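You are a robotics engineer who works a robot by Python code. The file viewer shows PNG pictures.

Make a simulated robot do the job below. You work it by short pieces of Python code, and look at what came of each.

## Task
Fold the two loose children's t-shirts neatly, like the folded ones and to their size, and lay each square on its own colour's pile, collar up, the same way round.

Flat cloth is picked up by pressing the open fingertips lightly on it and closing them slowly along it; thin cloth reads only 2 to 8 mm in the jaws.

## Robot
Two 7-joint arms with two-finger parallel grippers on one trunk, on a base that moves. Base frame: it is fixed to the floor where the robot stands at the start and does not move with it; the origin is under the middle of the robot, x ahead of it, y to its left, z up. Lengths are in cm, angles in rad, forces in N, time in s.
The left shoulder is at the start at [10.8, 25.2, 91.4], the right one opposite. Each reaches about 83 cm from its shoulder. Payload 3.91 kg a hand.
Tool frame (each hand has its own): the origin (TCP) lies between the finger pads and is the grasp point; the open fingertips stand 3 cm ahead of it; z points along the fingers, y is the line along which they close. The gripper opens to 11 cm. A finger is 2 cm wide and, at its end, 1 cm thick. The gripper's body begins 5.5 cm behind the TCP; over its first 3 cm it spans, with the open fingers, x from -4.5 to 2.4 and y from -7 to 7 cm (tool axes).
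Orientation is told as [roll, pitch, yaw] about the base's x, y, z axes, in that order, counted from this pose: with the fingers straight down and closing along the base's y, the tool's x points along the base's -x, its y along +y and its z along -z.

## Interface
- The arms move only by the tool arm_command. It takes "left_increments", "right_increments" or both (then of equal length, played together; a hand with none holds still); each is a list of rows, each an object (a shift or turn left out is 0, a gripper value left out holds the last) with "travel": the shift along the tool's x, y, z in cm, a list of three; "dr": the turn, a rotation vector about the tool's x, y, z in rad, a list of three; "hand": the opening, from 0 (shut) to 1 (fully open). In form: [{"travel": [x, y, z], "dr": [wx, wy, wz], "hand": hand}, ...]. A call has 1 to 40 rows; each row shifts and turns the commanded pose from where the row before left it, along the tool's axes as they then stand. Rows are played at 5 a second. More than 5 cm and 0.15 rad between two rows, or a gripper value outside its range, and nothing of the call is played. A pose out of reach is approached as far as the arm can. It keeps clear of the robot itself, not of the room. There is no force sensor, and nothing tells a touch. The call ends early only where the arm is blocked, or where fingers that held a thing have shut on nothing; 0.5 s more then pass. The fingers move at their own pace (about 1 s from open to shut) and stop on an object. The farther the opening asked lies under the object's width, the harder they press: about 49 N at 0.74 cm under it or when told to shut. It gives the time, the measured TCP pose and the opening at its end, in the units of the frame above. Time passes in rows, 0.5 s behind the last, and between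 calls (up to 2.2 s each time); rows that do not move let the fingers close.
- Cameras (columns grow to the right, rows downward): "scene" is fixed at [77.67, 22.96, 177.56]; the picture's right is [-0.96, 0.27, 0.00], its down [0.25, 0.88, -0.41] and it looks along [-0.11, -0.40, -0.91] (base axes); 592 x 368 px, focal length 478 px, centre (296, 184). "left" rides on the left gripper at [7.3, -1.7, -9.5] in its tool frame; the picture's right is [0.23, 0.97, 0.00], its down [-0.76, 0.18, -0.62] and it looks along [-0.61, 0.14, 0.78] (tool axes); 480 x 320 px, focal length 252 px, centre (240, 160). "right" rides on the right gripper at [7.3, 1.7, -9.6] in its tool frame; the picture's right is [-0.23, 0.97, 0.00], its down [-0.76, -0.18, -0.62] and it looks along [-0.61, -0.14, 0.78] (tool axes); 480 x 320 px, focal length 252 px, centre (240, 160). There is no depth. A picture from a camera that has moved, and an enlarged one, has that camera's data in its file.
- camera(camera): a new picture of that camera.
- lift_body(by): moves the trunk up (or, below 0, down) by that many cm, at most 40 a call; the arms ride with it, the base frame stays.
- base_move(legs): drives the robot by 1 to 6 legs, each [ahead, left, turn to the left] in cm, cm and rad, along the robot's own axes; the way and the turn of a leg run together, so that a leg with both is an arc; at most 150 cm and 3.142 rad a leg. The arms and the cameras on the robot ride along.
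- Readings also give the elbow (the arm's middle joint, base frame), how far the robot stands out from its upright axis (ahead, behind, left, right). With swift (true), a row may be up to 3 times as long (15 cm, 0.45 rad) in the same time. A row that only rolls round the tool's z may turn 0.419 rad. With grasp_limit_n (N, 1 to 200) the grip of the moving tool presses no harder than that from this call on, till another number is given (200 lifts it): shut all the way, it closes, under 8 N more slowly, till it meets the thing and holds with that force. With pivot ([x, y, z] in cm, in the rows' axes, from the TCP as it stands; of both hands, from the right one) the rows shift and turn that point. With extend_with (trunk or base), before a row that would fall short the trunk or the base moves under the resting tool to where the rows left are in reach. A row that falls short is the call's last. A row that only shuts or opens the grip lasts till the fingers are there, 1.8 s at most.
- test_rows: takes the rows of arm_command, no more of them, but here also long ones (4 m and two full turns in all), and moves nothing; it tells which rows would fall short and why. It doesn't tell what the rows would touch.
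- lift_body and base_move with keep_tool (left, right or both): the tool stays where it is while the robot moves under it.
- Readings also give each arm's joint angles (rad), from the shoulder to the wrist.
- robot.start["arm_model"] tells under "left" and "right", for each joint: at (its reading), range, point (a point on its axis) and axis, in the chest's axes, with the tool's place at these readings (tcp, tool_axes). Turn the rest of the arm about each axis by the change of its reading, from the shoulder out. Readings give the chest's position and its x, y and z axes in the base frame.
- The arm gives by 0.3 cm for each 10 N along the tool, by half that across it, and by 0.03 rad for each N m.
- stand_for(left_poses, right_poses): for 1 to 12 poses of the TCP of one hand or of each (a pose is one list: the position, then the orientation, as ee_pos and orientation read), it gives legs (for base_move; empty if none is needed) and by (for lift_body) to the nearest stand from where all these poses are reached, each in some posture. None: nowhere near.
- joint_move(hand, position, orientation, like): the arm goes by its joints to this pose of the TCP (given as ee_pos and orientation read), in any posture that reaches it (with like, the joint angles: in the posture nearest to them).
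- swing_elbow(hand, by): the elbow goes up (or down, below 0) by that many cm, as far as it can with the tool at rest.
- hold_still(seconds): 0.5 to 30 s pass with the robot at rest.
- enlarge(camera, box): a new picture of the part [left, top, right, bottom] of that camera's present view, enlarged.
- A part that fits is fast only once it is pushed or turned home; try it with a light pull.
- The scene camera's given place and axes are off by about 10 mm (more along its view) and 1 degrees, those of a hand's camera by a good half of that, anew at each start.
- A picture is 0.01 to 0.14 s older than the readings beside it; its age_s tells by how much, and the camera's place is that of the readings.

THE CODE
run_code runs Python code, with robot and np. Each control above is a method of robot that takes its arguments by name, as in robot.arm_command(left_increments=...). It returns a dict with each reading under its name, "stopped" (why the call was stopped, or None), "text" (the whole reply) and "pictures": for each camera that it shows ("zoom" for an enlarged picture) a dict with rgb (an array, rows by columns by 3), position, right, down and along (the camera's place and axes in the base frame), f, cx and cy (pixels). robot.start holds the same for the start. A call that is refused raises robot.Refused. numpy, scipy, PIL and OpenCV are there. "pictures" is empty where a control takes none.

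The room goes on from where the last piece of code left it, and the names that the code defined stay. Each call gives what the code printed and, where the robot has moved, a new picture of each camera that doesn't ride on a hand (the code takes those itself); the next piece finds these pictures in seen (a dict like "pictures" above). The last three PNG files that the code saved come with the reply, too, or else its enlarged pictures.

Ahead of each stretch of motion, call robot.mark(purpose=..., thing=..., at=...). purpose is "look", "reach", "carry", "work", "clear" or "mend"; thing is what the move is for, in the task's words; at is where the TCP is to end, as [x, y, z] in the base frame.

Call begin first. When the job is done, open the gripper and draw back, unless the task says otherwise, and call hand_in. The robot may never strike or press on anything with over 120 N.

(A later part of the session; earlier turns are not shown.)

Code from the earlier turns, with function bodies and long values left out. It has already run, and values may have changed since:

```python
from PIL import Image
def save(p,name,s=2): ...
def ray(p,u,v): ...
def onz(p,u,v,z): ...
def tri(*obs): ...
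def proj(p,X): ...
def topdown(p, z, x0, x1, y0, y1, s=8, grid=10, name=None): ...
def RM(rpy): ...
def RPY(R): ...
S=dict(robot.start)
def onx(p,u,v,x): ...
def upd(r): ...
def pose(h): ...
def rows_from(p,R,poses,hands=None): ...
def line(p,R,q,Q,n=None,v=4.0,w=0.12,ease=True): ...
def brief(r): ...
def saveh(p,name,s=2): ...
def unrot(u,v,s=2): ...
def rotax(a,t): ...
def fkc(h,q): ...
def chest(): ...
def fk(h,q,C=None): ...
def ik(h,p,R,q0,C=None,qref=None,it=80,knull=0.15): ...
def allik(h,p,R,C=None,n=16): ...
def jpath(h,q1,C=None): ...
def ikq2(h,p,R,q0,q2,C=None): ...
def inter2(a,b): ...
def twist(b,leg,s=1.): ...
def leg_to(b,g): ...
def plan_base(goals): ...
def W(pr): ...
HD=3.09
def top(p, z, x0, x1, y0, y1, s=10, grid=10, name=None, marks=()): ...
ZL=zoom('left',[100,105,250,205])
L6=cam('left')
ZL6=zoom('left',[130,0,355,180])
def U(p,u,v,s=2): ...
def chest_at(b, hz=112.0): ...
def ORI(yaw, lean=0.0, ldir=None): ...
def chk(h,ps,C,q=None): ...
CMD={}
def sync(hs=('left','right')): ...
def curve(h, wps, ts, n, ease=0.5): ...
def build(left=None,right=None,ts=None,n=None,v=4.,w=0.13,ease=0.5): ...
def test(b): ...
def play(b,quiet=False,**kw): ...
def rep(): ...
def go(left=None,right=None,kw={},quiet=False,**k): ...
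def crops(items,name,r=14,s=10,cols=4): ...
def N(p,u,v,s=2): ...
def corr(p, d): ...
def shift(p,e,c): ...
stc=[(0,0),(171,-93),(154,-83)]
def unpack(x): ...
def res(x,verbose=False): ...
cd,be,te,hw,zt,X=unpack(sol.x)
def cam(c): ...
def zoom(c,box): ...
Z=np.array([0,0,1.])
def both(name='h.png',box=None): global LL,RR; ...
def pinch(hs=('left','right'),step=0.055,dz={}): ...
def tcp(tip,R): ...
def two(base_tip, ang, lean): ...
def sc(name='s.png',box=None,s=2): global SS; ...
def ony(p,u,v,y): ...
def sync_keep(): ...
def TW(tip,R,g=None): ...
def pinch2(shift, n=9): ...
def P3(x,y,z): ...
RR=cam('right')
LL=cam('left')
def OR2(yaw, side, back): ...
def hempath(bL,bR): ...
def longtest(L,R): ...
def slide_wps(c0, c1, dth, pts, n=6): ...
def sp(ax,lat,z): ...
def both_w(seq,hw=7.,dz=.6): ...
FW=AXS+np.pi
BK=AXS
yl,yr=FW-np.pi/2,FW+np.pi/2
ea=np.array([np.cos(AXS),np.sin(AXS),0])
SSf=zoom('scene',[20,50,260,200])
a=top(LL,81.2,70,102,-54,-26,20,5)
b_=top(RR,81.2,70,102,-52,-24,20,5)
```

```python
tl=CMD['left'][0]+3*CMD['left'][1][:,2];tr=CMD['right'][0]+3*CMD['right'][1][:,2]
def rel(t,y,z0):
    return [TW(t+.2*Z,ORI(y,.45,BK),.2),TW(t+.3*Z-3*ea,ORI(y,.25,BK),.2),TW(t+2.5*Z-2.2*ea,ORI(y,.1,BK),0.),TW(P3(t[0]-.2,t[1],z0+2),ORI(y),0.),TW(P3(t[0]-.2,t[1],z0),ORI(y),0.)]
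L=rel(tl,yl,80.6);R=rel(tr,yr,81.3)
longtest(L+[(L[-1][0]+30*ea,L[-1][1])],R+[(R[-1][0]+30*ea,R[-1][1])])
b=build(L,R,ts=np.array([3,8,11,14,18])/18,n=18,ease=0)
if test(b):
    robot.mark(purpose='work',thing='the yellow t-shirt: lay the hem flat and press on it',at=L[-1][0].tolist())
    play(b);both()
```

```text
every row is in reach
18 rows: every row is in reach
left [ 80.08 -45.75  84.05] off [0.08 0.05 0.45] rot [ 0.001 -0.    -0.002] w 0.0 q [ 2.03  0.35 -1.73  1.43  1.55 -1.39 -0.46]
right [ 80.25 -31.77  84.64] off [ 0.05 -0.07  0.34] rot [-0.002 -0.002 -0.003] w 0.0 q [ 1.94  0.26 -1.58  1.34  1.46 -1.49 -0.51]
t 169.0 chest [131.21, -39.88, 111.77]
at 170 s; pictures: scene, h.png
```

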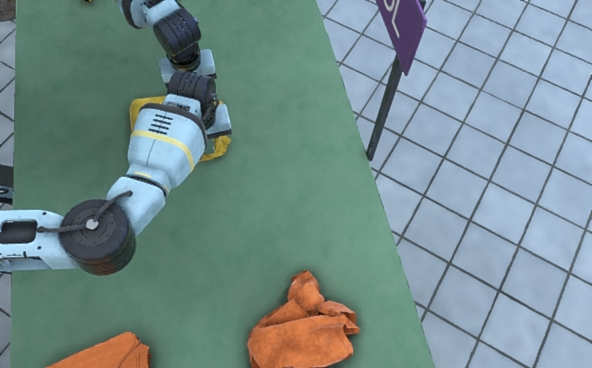

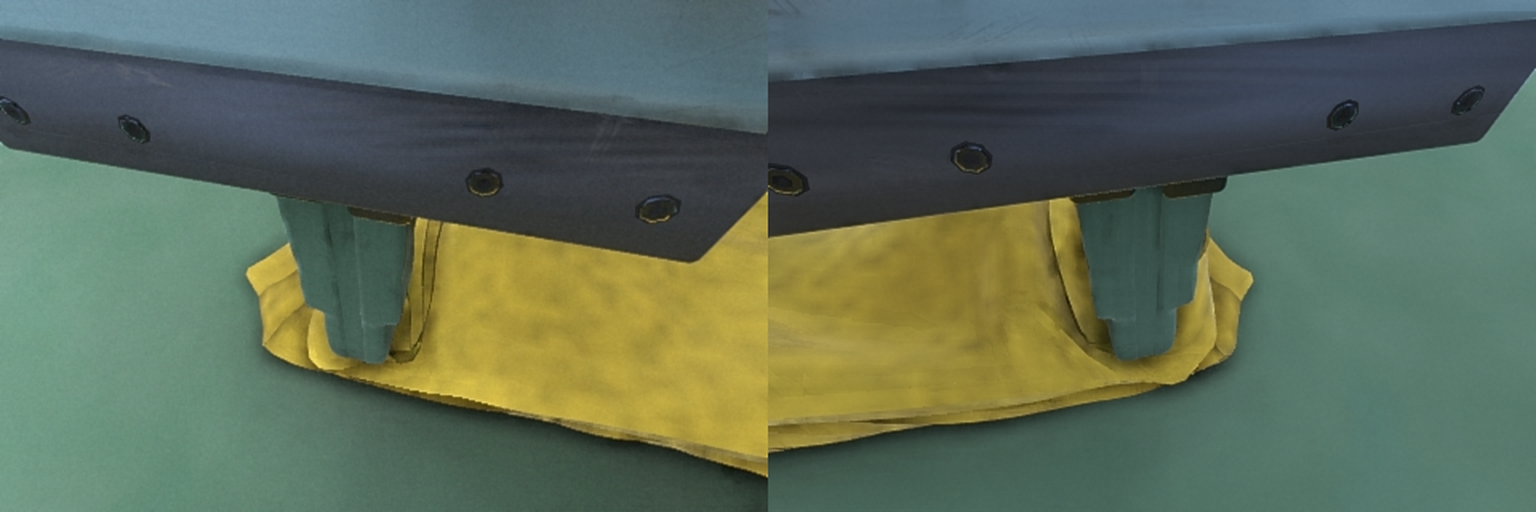

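```python
pl,pr=CMD['left'][0],CMD['right'][0]
if pl[0]<85:
    robot.mark(purpose='work',thing="the yellow t-shirt: slide its fold over the table's edge",at=(pl+30.3*ea).tolist())
    go([(pl+30.3*ea-.12*Z,ORI(yl))],[(pr+30.3*ea-.15*Z,ORI(yr))],n=16,ease=.5)
both()
a=top(LL,80,100,132,-54,-26,20,5);b_=top(RR,80,100,132,-52,-24,20,5);Image.fromarray(np.hstack([a,b_])).save('t2.png')
```

```text
16 rows: every row is in reach
left [110.21 -46.52  83.94] off [-0.08  0.07  0.46] rot [0.004 0.005 0.001] w 0.0 q [ 1.99  0.4  -1.83  2.48  1.28 -1.46  0.56]
right [110.47 -32.53  84.37] off [-0.02 -0.04  0.22] rot [ 0.     0.001 -0.003] w 0.0 q [ 1.86  0.38 -1.69  2.43  1.28 -1.6   0.47]
t 173.6 chest [131.12, -39.87, 111.8]
at 174 s; pictures: scene, h.png, t2.png
```

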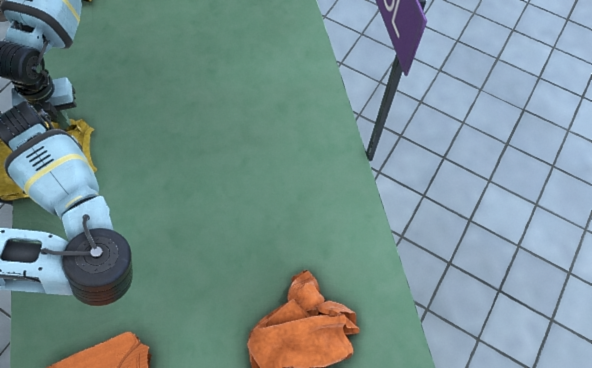

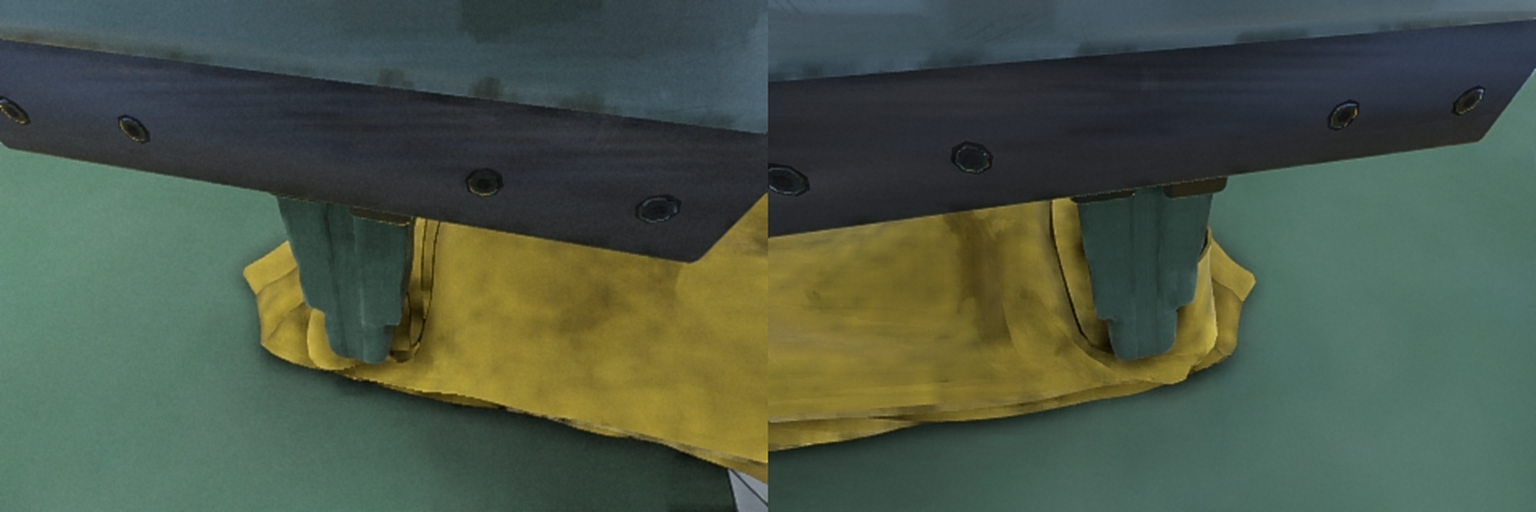

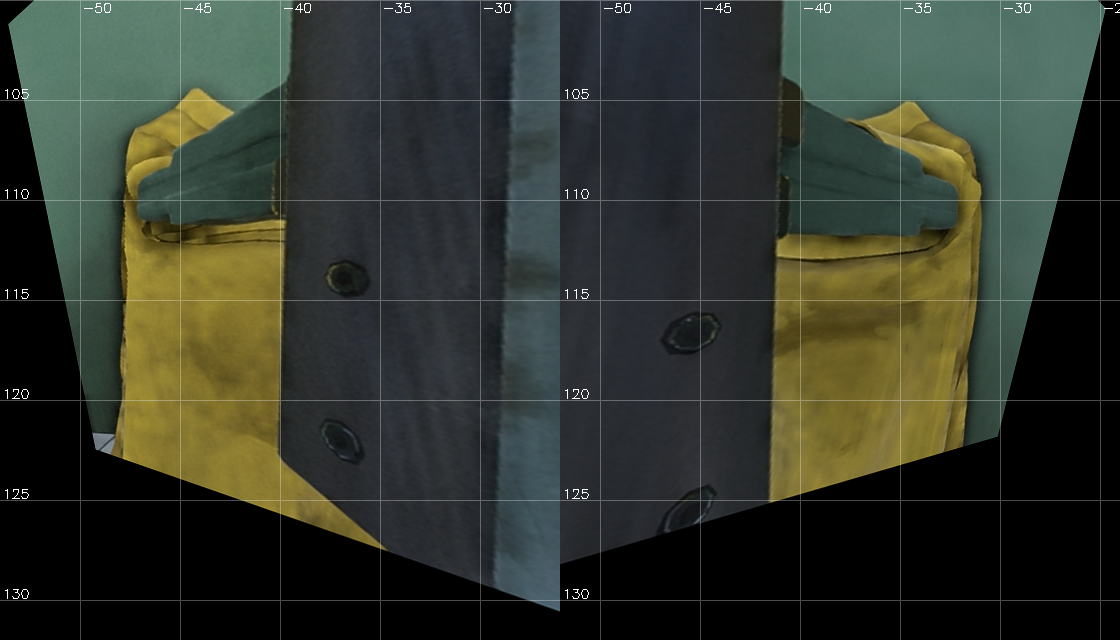

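```python
ZL6c=shift(corr(ZL6,cd['L0']),be[2],stc[2]);ZLc=shift(corr(ZL,cd['L0']),be[1],stc[1]);L6c=shift(corr(L6,cd['L0']),be[2],stc[2])
print('hub',tri(U(ZLc,397,292),U(L6c,412,523)),'seat',tri(U(ZLc,402,178),U(L6c,430,458)),'chk',tri(U(ZLc,379,435),U(L6c,381,611)))
a=top(ZL6c,83,80,116,-114,-78,20,5);b_=top(ZLc,83,80,116,-114,-78,20,5);Image.fromarray(np.hstack([a,b_])).save('t1.png')
PA=np.deg2rad(212.7);pa=np.array([np.cos(PA),np.sin(PA),0]);pf=P3(106.6,-91.8,0)
for by in(-40,-28):
    C1=chest_at([176,by,HD]);print('base y',by)
    q=chk('left',[TW(P3(132,-40.4,82),ORI(yl,1.4,FW))[:2],TW(P3(123,-40.2,81),ORI(yl,1.4,FW))[:2],TW(P3(119,-40.2,93),ORI(yl,.7,FW))[:2],TW(P3(114,-40.2,103),ORI(yl,.1,FW))[:2],TW(P3(114,-45,106),ORI(yl+1.6,0,FW))[:2],TW(P3(114,-50,106),ORI(yl+3.14,0,FW))[:2]],C1,q=[1.2,.4,-1.2,1.9,.3,-1.2,.5])
C2=chest_at([143,-58,3.35])
chk('left',[TW(pf+21*pa+106*Z,ORI(PA+np.pi/2,0,PA))[:2],TW(pf+11*pa+96*Z,ORI(PA+np.pi/2,.4,PA))[:2],TW(pf+3.3*pa+84.5*Z,ORI(PA+np.pi/2,1.0,PA))[:2],TW(pf-4*pa+89*Z,ORI(PA+np.pi/2,1.0,PA))[:2]],C2,q=q);
```

```text
hub (array([103.53, -96.94,  83.01]), [0.15, 0.15]) seat (array([ 99.46, -96.96,  82.96]), [0.16, 0.16]) chk (array([108.15, -97.22,  83.28]), [0.15, 0.15])
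base y -40
left [135. -40.  83.] [ 0.57  0.21 -1.12  2.09 -1.12 -1.29 -0.42] err 0.0 0.0 mrg 0.43 elb [164. -69.  78.]
left [126. -40.  82.] [ 0.7   0.16 -0.97  1.89 -0.98 -1.14 -0.41] err 0.0 0.0 mrg 0.56 elb [160. -67.  79.]
left [121. -40.  95.] [ 1.45  0.14 -0.92  1.9   0.28 -1.94 -0.56] err 0.0 0.0 mrg 0.07 elb [140. -66.  93.]
left [114. -40. 106.] [ 2.31  0.11 -1.53  1.03  1.66 -1.69 -0.62] err 0.0 0.0 mrg 0.32 elb [135. -64. 119.]
left [114. -45. 109.] [ 2.38  0.17 -1.58  0.95  1.79 -1.78  0.86] err 0.0 0.0 mrg 0.23 elb [136. -66. 121.]
left [114. -50. 109.] [ 2.41  0.3  -1.64  1.07  1.84 -1.76  2.37] err 0.0 0.0 mrg 0.25 elb [136. -70. 122.]
base y -28
left [135. -40.  83.] [ 0.59  0.64 -1.1   2.32 -0.99 -1.31 -0.24] err 0.0 0.0 mrg 0.2 elb [163. -70.  83.]
left [126. -40.  82.] [ 0.64  0.51 -0.87  2.11 -0.83 -1.08 -0.32] err 0.0 0.0 mrg 0.41 elb [161. -67.  81.]
left [121. -40.  95.] [ 1.79  0.68 -1.28  2.12  0.74 -1.63 -0.25] err 0.0 0.0 mrg 0.38 elb [140. -70. 104.]
left [114. -40. 106.] [ 2.33  0.44 -1.57  1.29  1.69 -1.68 -0.68] err 0.0 0.0 mrg 0.33 elb [137. -63. 119.]
left [114. -45. 109.] [ 2.4   0.47 -1.61  1.16  1.8  -1.78  0.77] err 0.0 0.0 mrg 0.22 elb [138. -64. 121.]
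left [114. -50. 109.] [ 2.42  0.57 -1.65  1.19  1.8  -1.78  2.23] err 0.0 0.0 mrg 0.23 elb [139. -67. 121.]
left [  89. -103.  109.] [ 2.42  0.64 -1.65  1.06  1.75 -1.81  2.36] err 0.0 0.0 mrg 0.2 elb [ 119. -107.  120.]
left [ 98. -97.  99.] [ 2.    0.99 -1.31  2.06  1.23 -1.7   2.94] err 0.0 0.0 mrg 0.06 elb [ 126. -114.  110.]
left [106. -92.  86.] [ 0.34  0.03 -0.23  2.49 -0.5  -1.42  1.99] err 0.0 0.0 mrg 0.03 elb [144. -84.  78.]
left [112. -88.  91.] [ 0.18 -0.06 -0.41  2.5  -0.71 -1.52  1.89] err 8.9 0.25 mrg 0.01 elb [148. -79.  79.]
at 174 s; pictures: t1.png
```

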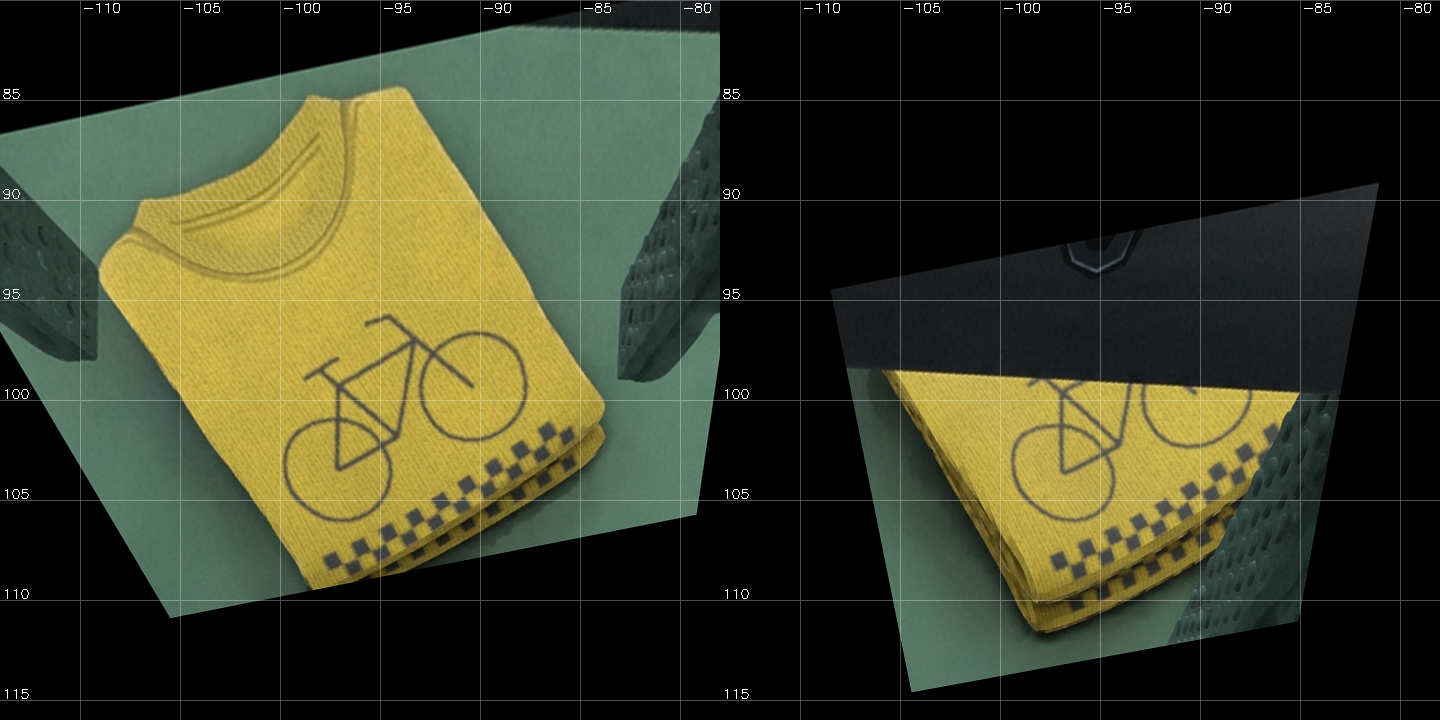

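```python
pl,pr=CMD['left'][0],CMD['right'][0]
if pl[2]<86:
    robot.mark(purpose='reach',thing='the yellow t-shirt: its overhanging fold',at=[135,-40,83])
    r=go([(pl+6*Z-1*ea,ORI(yl),0.),(W([45,10,95]),ORI(yl,.3,FW),.62)],[(pr+6*Z-1*ea,ORI(yr),0.),(W([47,-14,102]),ORI(FW+.75),1.)],v=3.5)
    if r:
        r=upd(robot.base_move(legs=[leg_to(np.array(S['robot x, y, heading']),[177,-31,HD])]));sync();brief(r)
both()
a=top(LL,80,100,134,-54,-24,20,5);b_=top(RR,80,100,134,-54,-24,20,5);Image.fromarray(np.hstack([a,b_])).save('t2.png')
sc(box=[0,90,150,220])
```

```text
12 rows: every row is in reach
left [ 90.93 -47.38  94.97] off [ 0.11 -0.07 -0.03] rot [-0.002 -0.003  0.   ] w 6.8 q [ 2.24  0.55 -1.68  2.14  1.38 -1.49  0.05]
right [ 90.31 -23.28 101.97] off [ 0.15 -0.04 -0.03] rot [-0.    -0.003  0.002] w 11.0 q [ 2.15  0.62 -1.37  1.88  1.71 -1.79  0.5 ]
t 177.1 chest [131.21, -39.87, 112.11]
t 179.8 stopped None
  left [130.78, -38.95, 94.95] [0.295, 0.0, 1.564] w 6.8 q [2.241, 0.55, -1.681, 2.135, 1.381, -1.489, 0.054] elb [138.31, -69.69, 115.71]
  right [129.7, -14.94, 101.96] [0.003, 0.002, -2.396] w 11.0 q [2.152, 0.623, -1.365, 1.881, 1.712, -1.789, 0.503] elb [142.1, 12.49, 114.0]
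  base [176.39, -31.19, 3.109] chest [170.87, -30.75, 112.08] [-0.8743, 0.03, -0.4845] trunk [-37.6, 13.9] out [53.0, 30.0, 47.0, 49.0]
at 180 s; pictures: scene, h.png, t2.png, s.png
```

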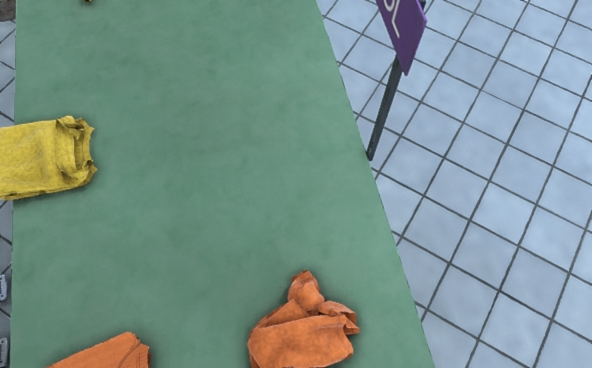

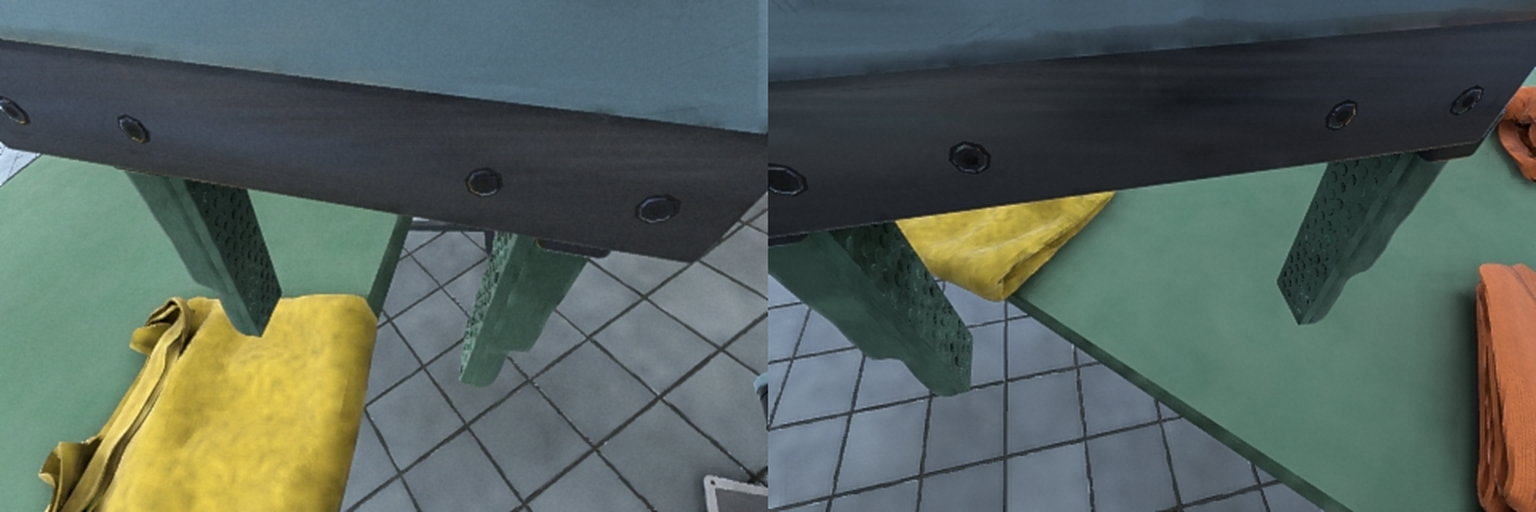

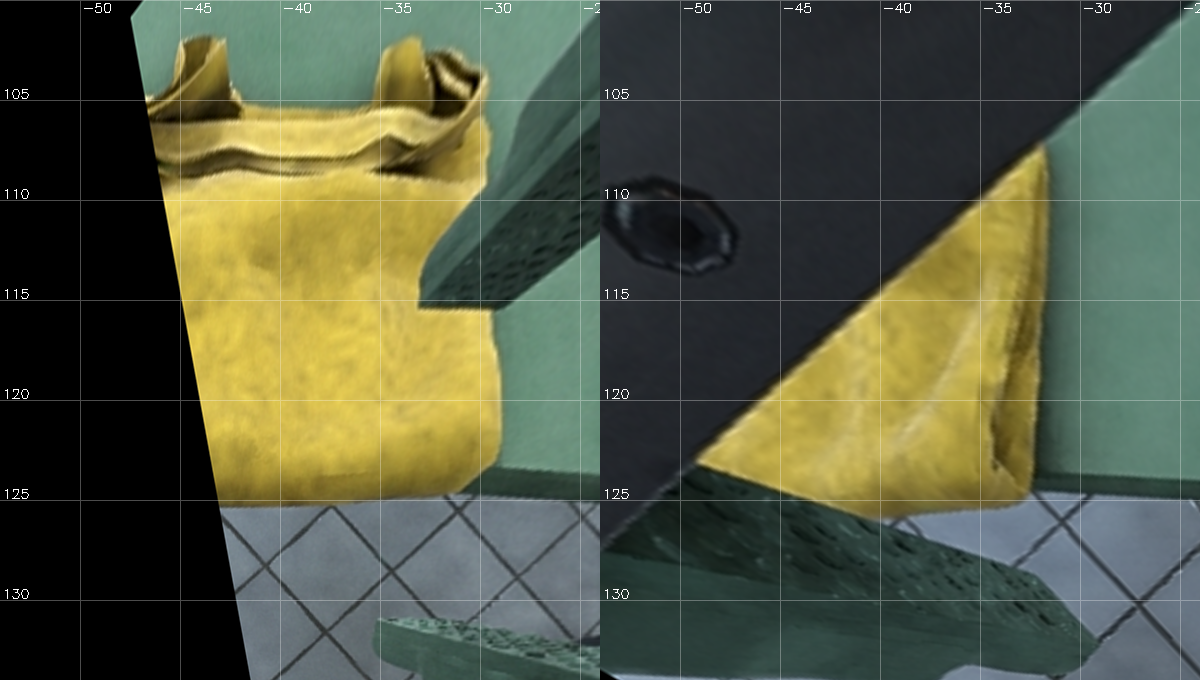

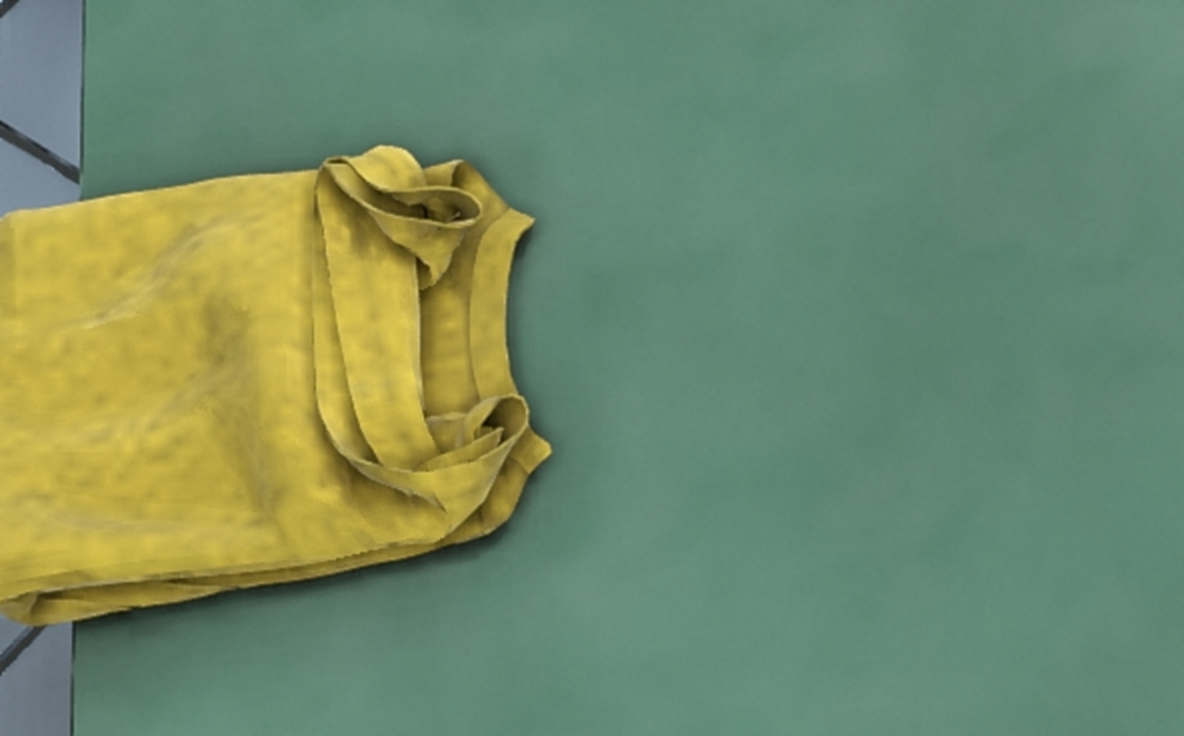

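```python
top(SS,81.5,100,128,-54,-24,24,5,name='t1.png');SSpk=SS
Rg=ORI(yl,1.42,FW)
b=build([TW(P3(131,-40,87.5),ORI(yl,.9,FW),.62),TW(P3(129.5,-40.3,81.6),Rg,.62)],None,v=3.5)
if test(b):
    robot.mark(purpose='reach',thing='the yellow t-shirt: its overhanging fold',at=[132.5,-40.3,82])
    play(b);both()
LL=cam('left');saveh(LL,'a.png')
```

```text
11 rows: every row is in reach
left [132.49 -40.45  82.09] off [ 0.03 -0.07  0.04] rot [-0.002  0.001 -0.001] w 6.8 q [ 1.76  0.38 -2.28  2.19 -0.4  -1.98  0.54]
right [129.87 -14.86 102.02] off [0.17 0.08 0.06] rot [0.001 0.001 0.   ] w 11.0 q [ 2.15  0.62 -1.36  1.88  1.71 -1.79  0.5 ]
t 183.1 chest [171.06, -30.68, 112.08]
at 183 s; pictures: scene, t1.png, h.png, a.png
```

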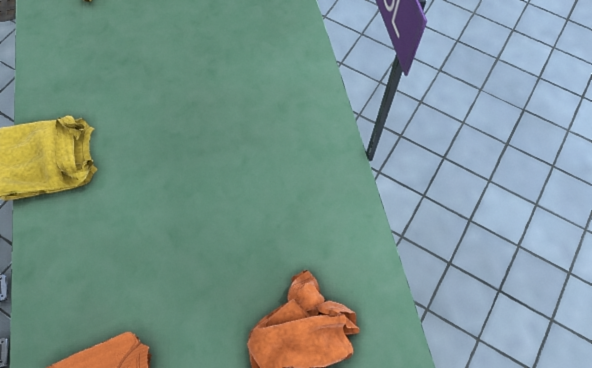

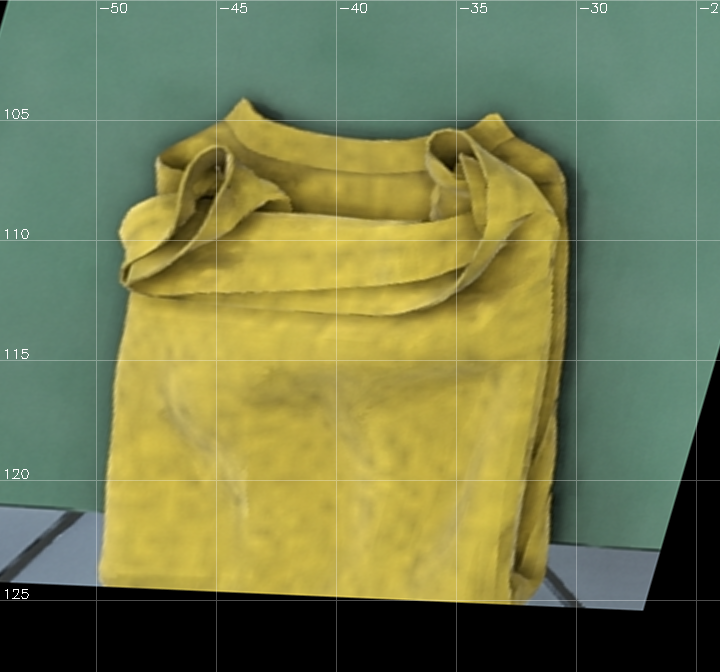

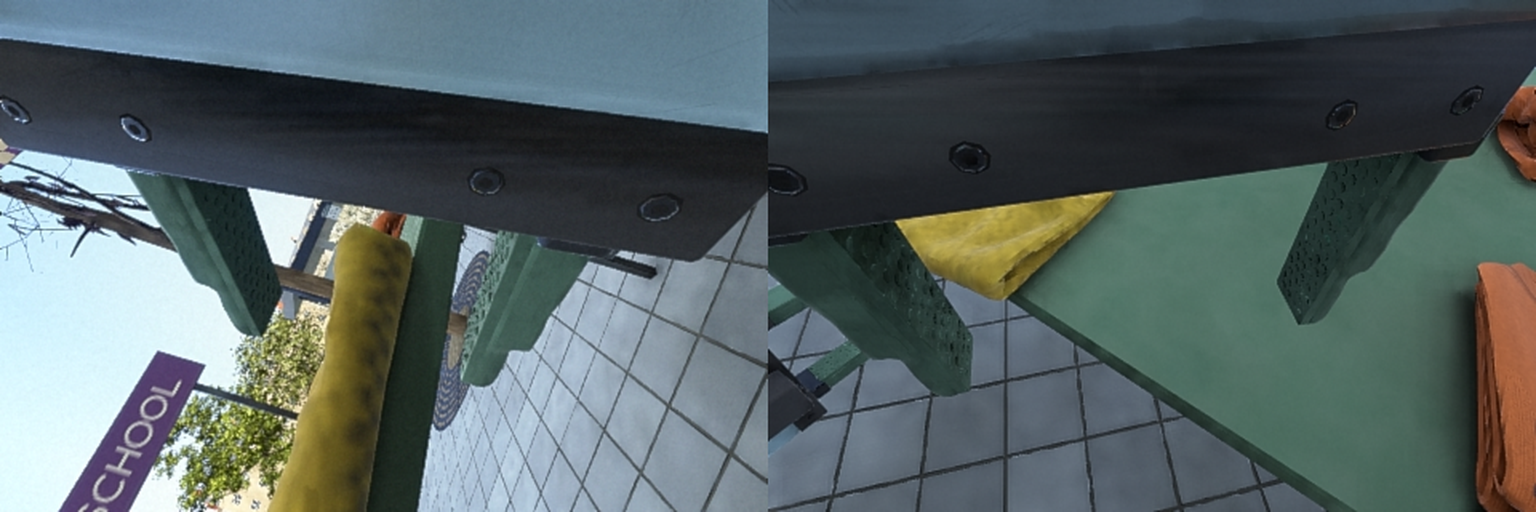

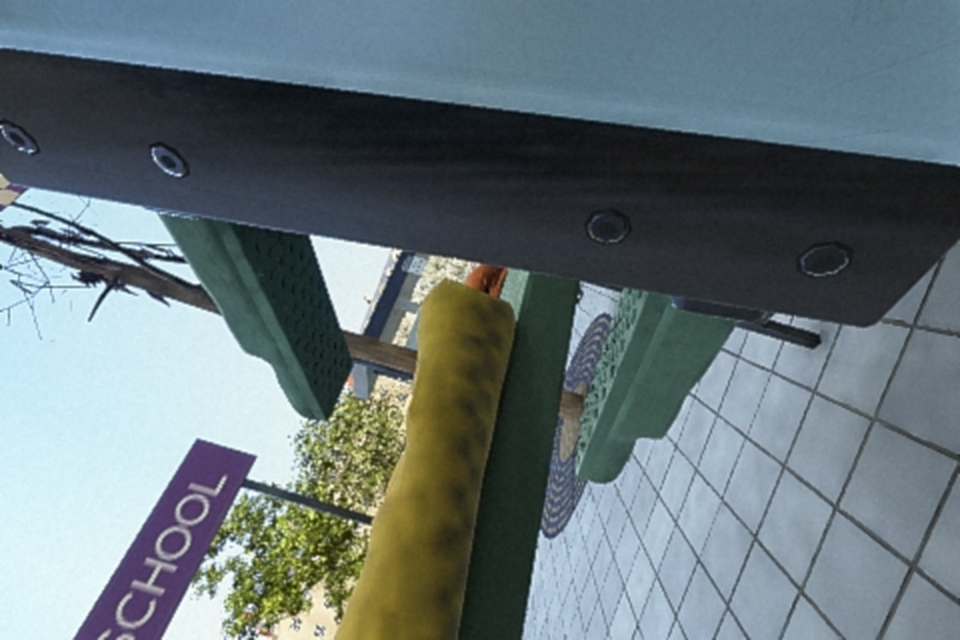

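```python
print('top',onx(*U(LL,405,440),124.3).round(1),'bottom',onx(*U(LL,487,440),124).round(1),'table under',onx(*U(LL,553,440),122.8).round(1))
yc=-40.15
go([TW(P3(126,yc,81.5),Rg),TW(P3(123.9,yc,81.3),Rg)],None,ts=[.5,1],n=6)
LL=cam('left');saveh(LL,'a.png');RR=zoom('right',[300,60,480,180]);saveh(RR,'b.png')
p,R=pose('left');print('lower tip',(p+R@[0,3.4,3]).round(1),(p+R@[0,-3.4,3]).round(1))
```

```text
top [124.3 -39.1  83.3] bottom [124.  -38.1  80.3] table under [122.8 -36.6  77.5]
6 rows: every row is in reach
left [126.87 -40.23  81.84] off [ 0.01 -0.    0.09] rot [-0.003 -0.001  0.001] w 6.8 q [ 1.68  0.48 -2.08  2.06 -0.45 -1.74  0.42]
right [129.87 -14.86 102.01] off [0.17 0.08 0.05] rot [0. 0. 0.] w 11.0 q [ 2.15  0.62 -1.37  1.88  1.71 -1.79  0.5 ]
t 184.8 chest [171.06, -30.69, 112.19]
lower tip [123.4 -40.1  84.7] [124.4 -40.2  78. ]
at 185 s; pictures: scene, a.png, b.png
```

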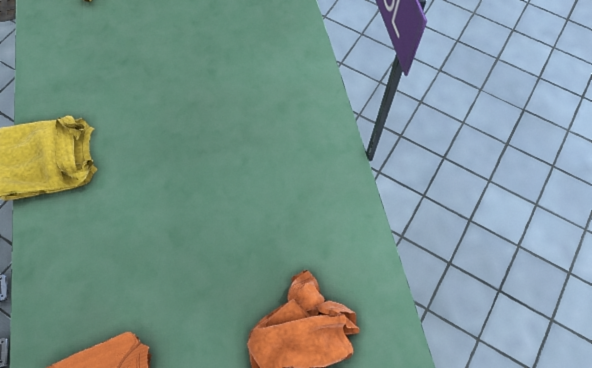

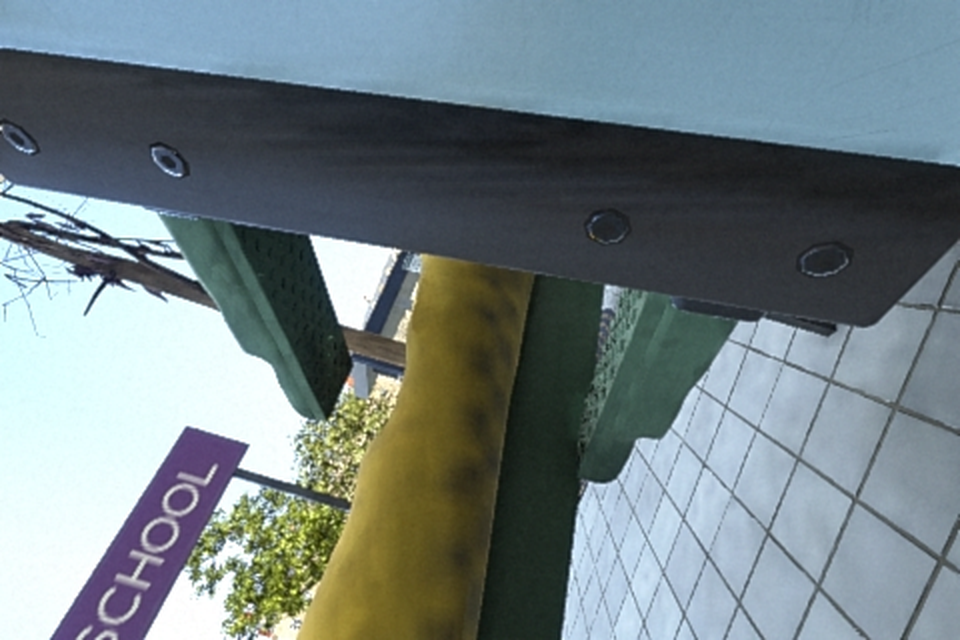

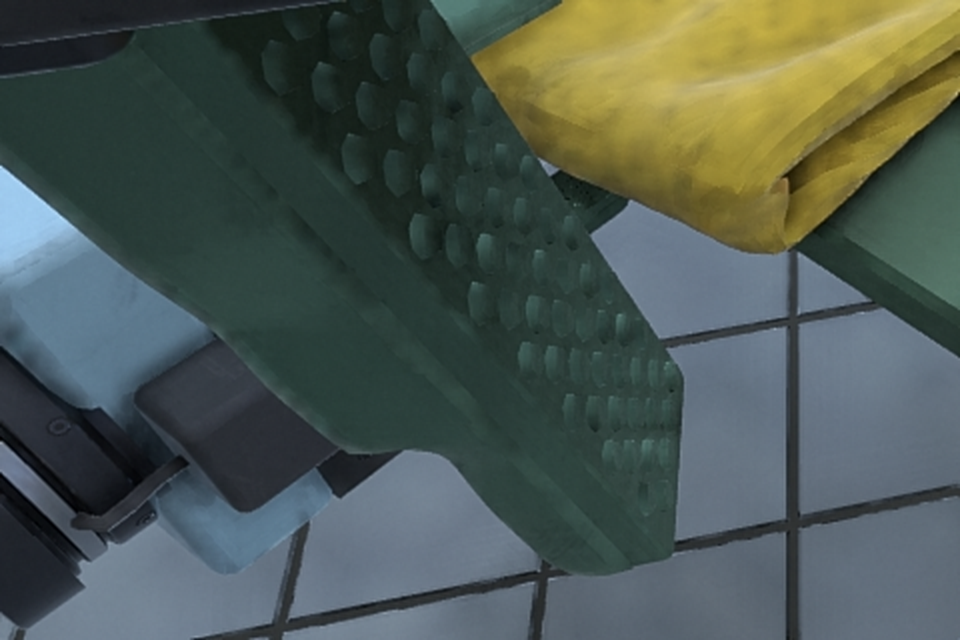

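```python
print('under edge',onx(*U(LL,576,520),122.6).round(1),onx(*U(LL,603,290),123.4).round(1))
robot.mark(purpose='work',thing='the yellow t-shirt: grip its fold',at=[126.1,yc,81.5])
go([TW(P3(123.1,yc,81.2),Rg,.62),TW(P3(123.1,yc,81.0),Rg,.25),TW(P3(123.1,yc,80.95),Rg,0.)],None,ts=[.2,.7,1],n=10,ease=0,kw={'grasp_limit_n':30})
LL=cam('left');saveh(LL,'a.png');RR=zoom('right',[240,80,420,200]);saveh(RR,'b.png');sc(box=[0,90,150,220])
```

```text
under edge [122.6 -41.5  77.4] [123.4 -33.3  77.5]
10 rows: every row is in reach
left [126.09 -40.26  81.46] off [ 0.03 -0.03  0.06] rot [-0.005  0.001  0.001] w 0.59 q [ 1.67  0.48 -2.08  2.03 -0.45 -1.72  0.43]
right [129.88 -14.86 102.03] off [0.18 0.08 0.07] rot [0.001 0.001 0.   ] w 11.0 q [ 2.15  0.62 -1.37  1.88  1.71 -1.79  0.5 ]
t 188.8 chest [171.07, -30.69, 112.19]
at 189 s; pictures: scene, a.png, b.png, s.png
```

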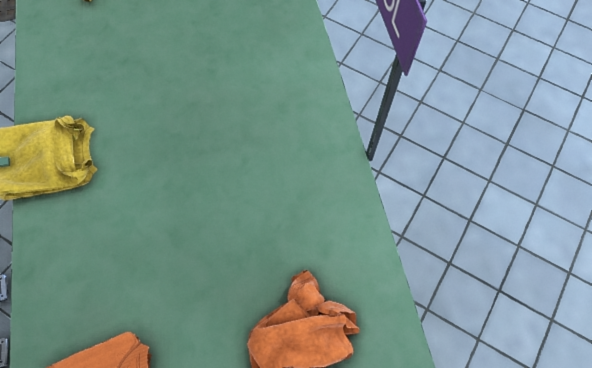

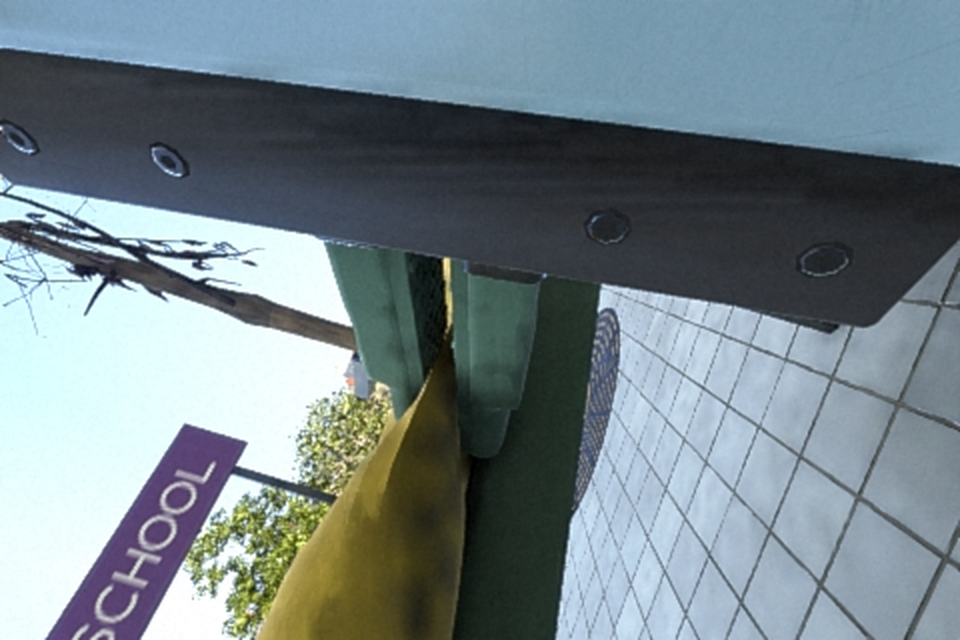

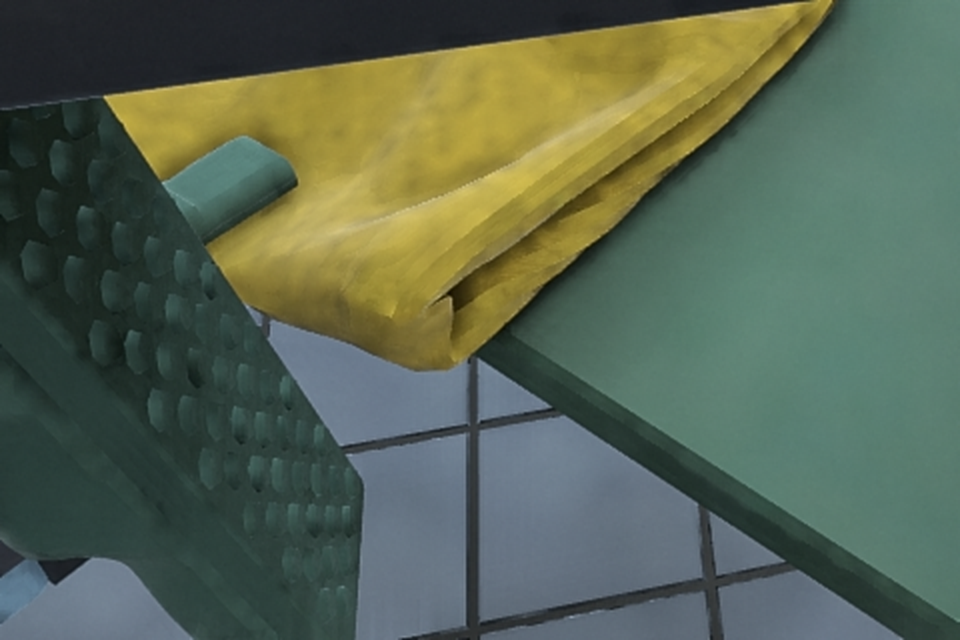

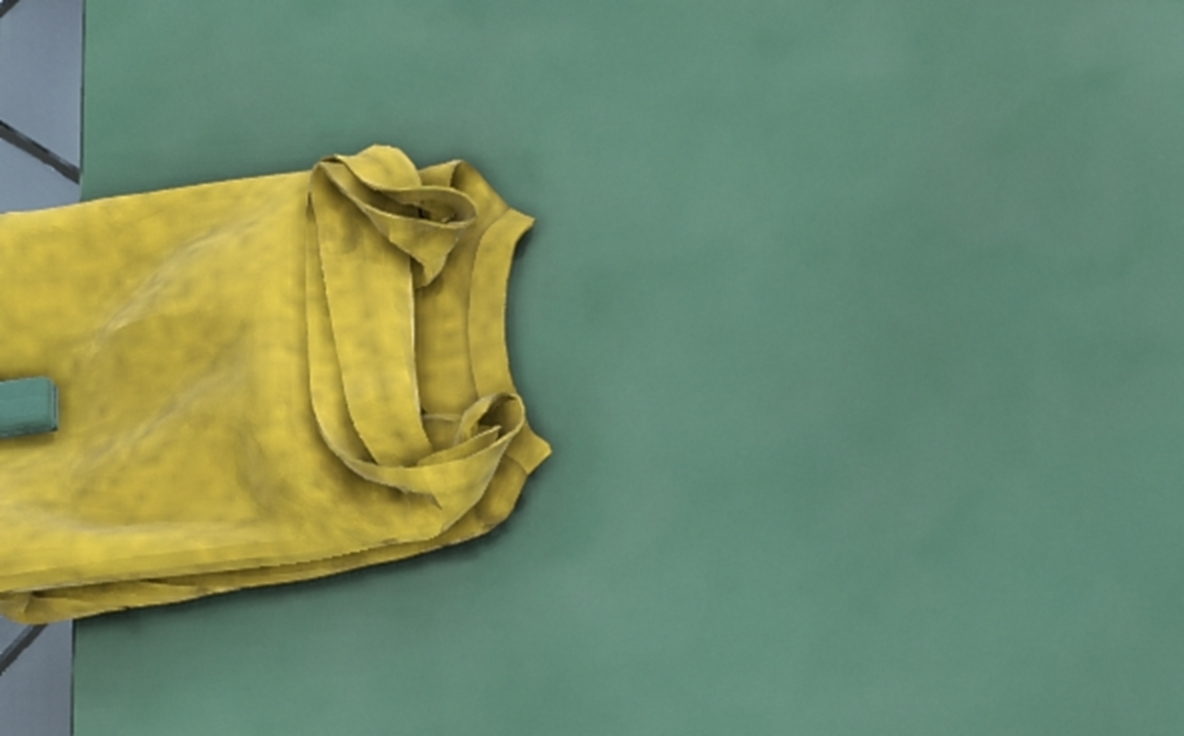

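```python
ok=False
for ln in(.3,.45,.6):
    Rs=ORI(FW,ln,FW);zt_=82.05+np.sin(ln)*.9
    Wp=[TW(P3(117,-36,90),Rs,.22),TW(P3(115.7,-39.6,zt_),Rs),TW(P3(110,-39.45,zt_-.1),Rs),TW(P3(104.5,-39.3,zt_-.2),Rs),TW(P3(103.5,-36,90),ORI(FW,ln+.15,FW))]
    b=build(None,Wp,ts=np.array([9,13,17,21,25])/25,n=25,ease=0)
    if test(b): ok=True;print(ln);break
if ok:
    robot.mark(purpose='work',thing='the yellow t-shirt: stroke the hem flat',at=Wp[3][0].tolist())
    play(b);both();sc(box=[0,90,150,220])
```

```text
25 rows: right hand would fall short: row 17, 18, 19, 20, 21 (row 17: the arm would meet the robot's body; short by 1.6 cm and 0.0 rad; no clear posture reaches the last pose from here; it does with the base 10.0 cm ahead and 0.0 to the left; it does with the tool turned by [-0.332, 0.384, 0.157] rad about the base axes; with extend_with the robot looks for a place from which the rows are in reach)
25 rows: right hand would fall short: row 18, 19, 20, 21 (row 18: the arm would meet the robot's body; short by 0.4 cm and 0.0 rad; another posture of the arm reaches the last pose; with extend_with the robot looks for a place from which the rows are in reach)
25 rows: right hand would fall short: row 20, 21 (row 20: the arm would meet the robot's body; short by 1.0 cm and 0.0 rad; another posture of the arm reaches the last pose; with extend_with the robot looks for a place from which the rows are in reach)
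at 189 s; pictures: scene
```

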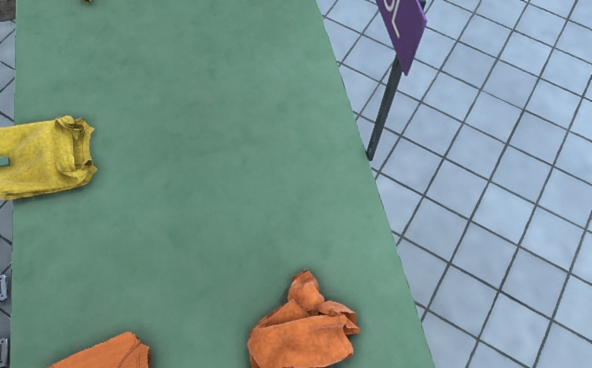

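```python
ok=False
for ln in(.35,.45,.6):
    Rs=ORI(FW+.75,ln,FW+.75);zt_=82.05+np.sin(ln)*.9
    Wp=[TW(P3(117,-36,90),Rs,0.),TW(P3(115.7,-39.6,zt_),Rs),TW(P3(110,-39.45,zt_-.1),Rs),TW(P3(104.5,-39.3,zt_-.2),Rs),TW(P3(105,-30,92),Rs)]
    b=build(None,Wp,ts=np.array([9,13,17,21,25])/25,n=25,ease=0)
    if test(b): ok=True;print(ln);break
if ok:
    robot.mark(purpose='work',thing='the yellow t-shirt: stroke the hem flat',at=Wp[3][0].tolist())
    play(b);both();sc(box=[0,90,150,220])
```

```text
25 rows: right hand would fall short: row 19, 20, 21 (row 19: the arm would meet the robot's body; short by 1.5 cm and 0.0 rad; another posture of the arm reaches the last pose; with extend_with the robot looks for a place from which the rows are in reach)
25 rows: right hand would fall short: row 20, 21 (row 20: the arm is stretched; short by 0.6 cm and 0.0 rad; another posture of the arm reaches the last pose; with extend_with the robot looks for a place from which the rows are in reach)
25 rows: every row is in reach
0.6
left [126.09 -40.26  81.47] off [ 0.03 -0.03  0.07] rot [-0.005  0.001  0.001] w 0.59 q [ 1.68  0.48 -2.07  2.04 -0.45 -1.72  0.42]
right [106.3  -28.79  94.56] off [0.03 0.09 0.08] rot [-0.005  0.001 -0.002] w 0.0 q [ 1.95  0.18 -1.36  1.07  1.31 -1.08  0.12]
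t 194.9 chest [171.05, -30.67, 112.1]
at 195 s; pictures: scene, h.png, s.png
```

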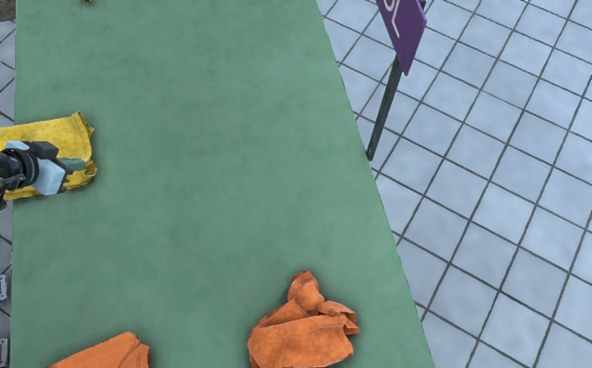

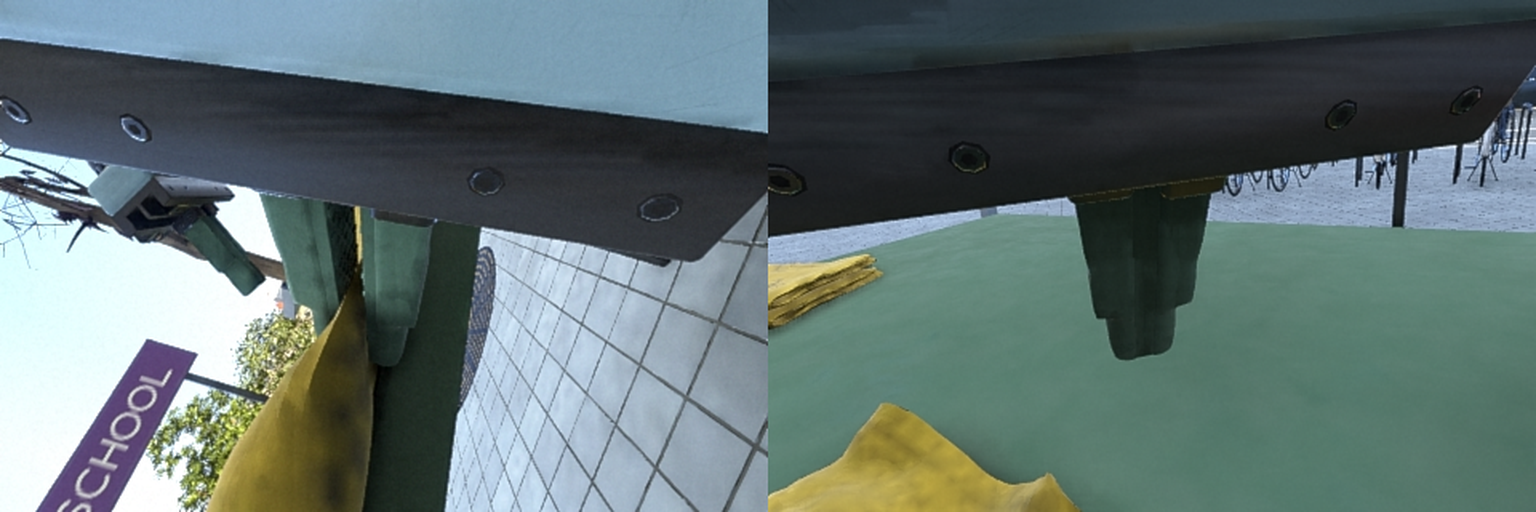

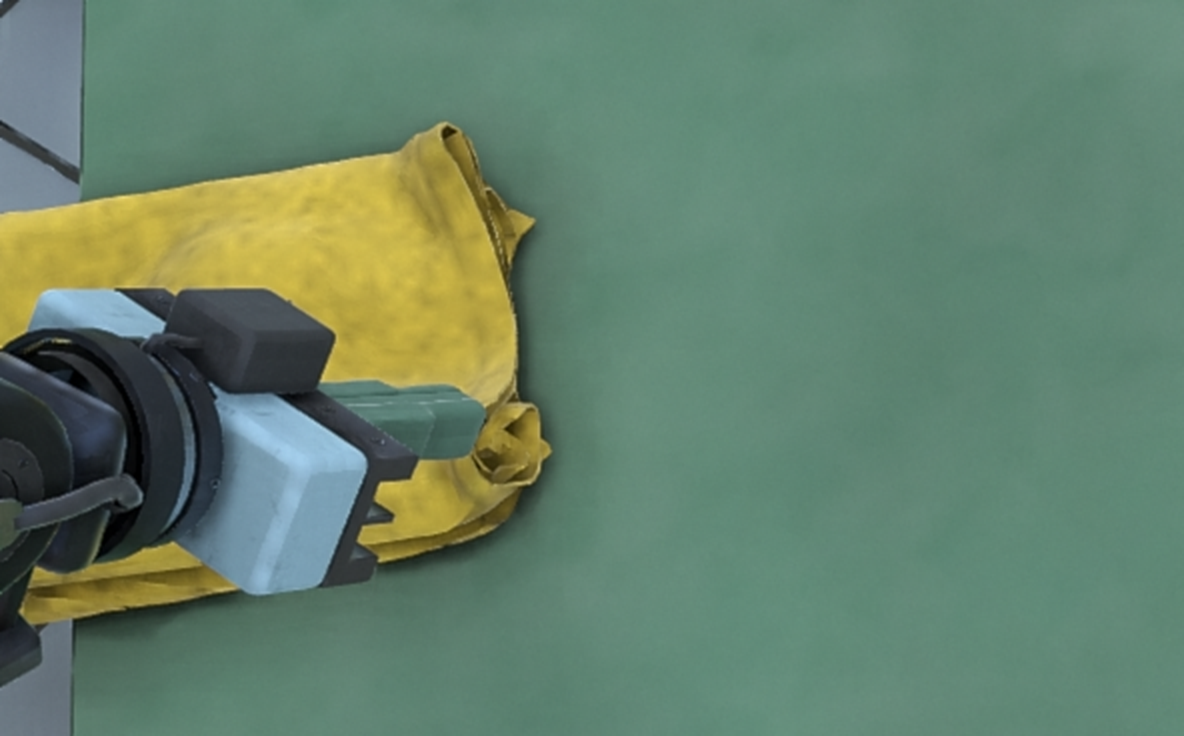

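```python
Rs=ORI(FW+.6,.5,FW+.6);zt_=82.3
Wp=[TW(P3(113,-32.5,88),Rs,0.),TW(P3(113,-34.3,zt_),Rs),TW(P3(108.5,-33.7,zt_-.15),Rs),TW(P3(103.6,-33,zt_-.3),Rs),TW(P3(104,-30,87),Rs,0.),TW(P3(122,-16,97),ORI(FW+.95,.35,FW+.95),1.)]
b=build(None,Wp,ts=np.array([4,7,10,13,16,24])/24,n=24,ease=0)
if test(b):
    robot.mark(purpose='work',thing='the yellow t-shirt: stroke the hem corner flat',at=Wp[3][0].tolist())
    play(b);both();sc(box=[0,90,150,220]);top(SS,81.5,100,128,-54,-24,24,5,name='t1.png');
```

```text
24 rows: every row is in reach
left [126.08 -40.27  81.47] off [ 0.02 -0.04  0.07] rot [-0.005  0.001  0.001] w 0.59 q [ 1.68  0.48 -2.07  2.04 -0.45 -1.72  0.42]
right [122.75 -15.02  99.95] off [0.13 0.16 0.13] rot [ 0.     0.003 -0.   ] w 11.0 q [ 2.02  0.71 -1.3   1.82  1.53 -1.46  0.14]
t 200.2 chest [171.05, -30.67, 112.09]
at 200 s; pictures: scene, h.png, s.png, t1.png
```

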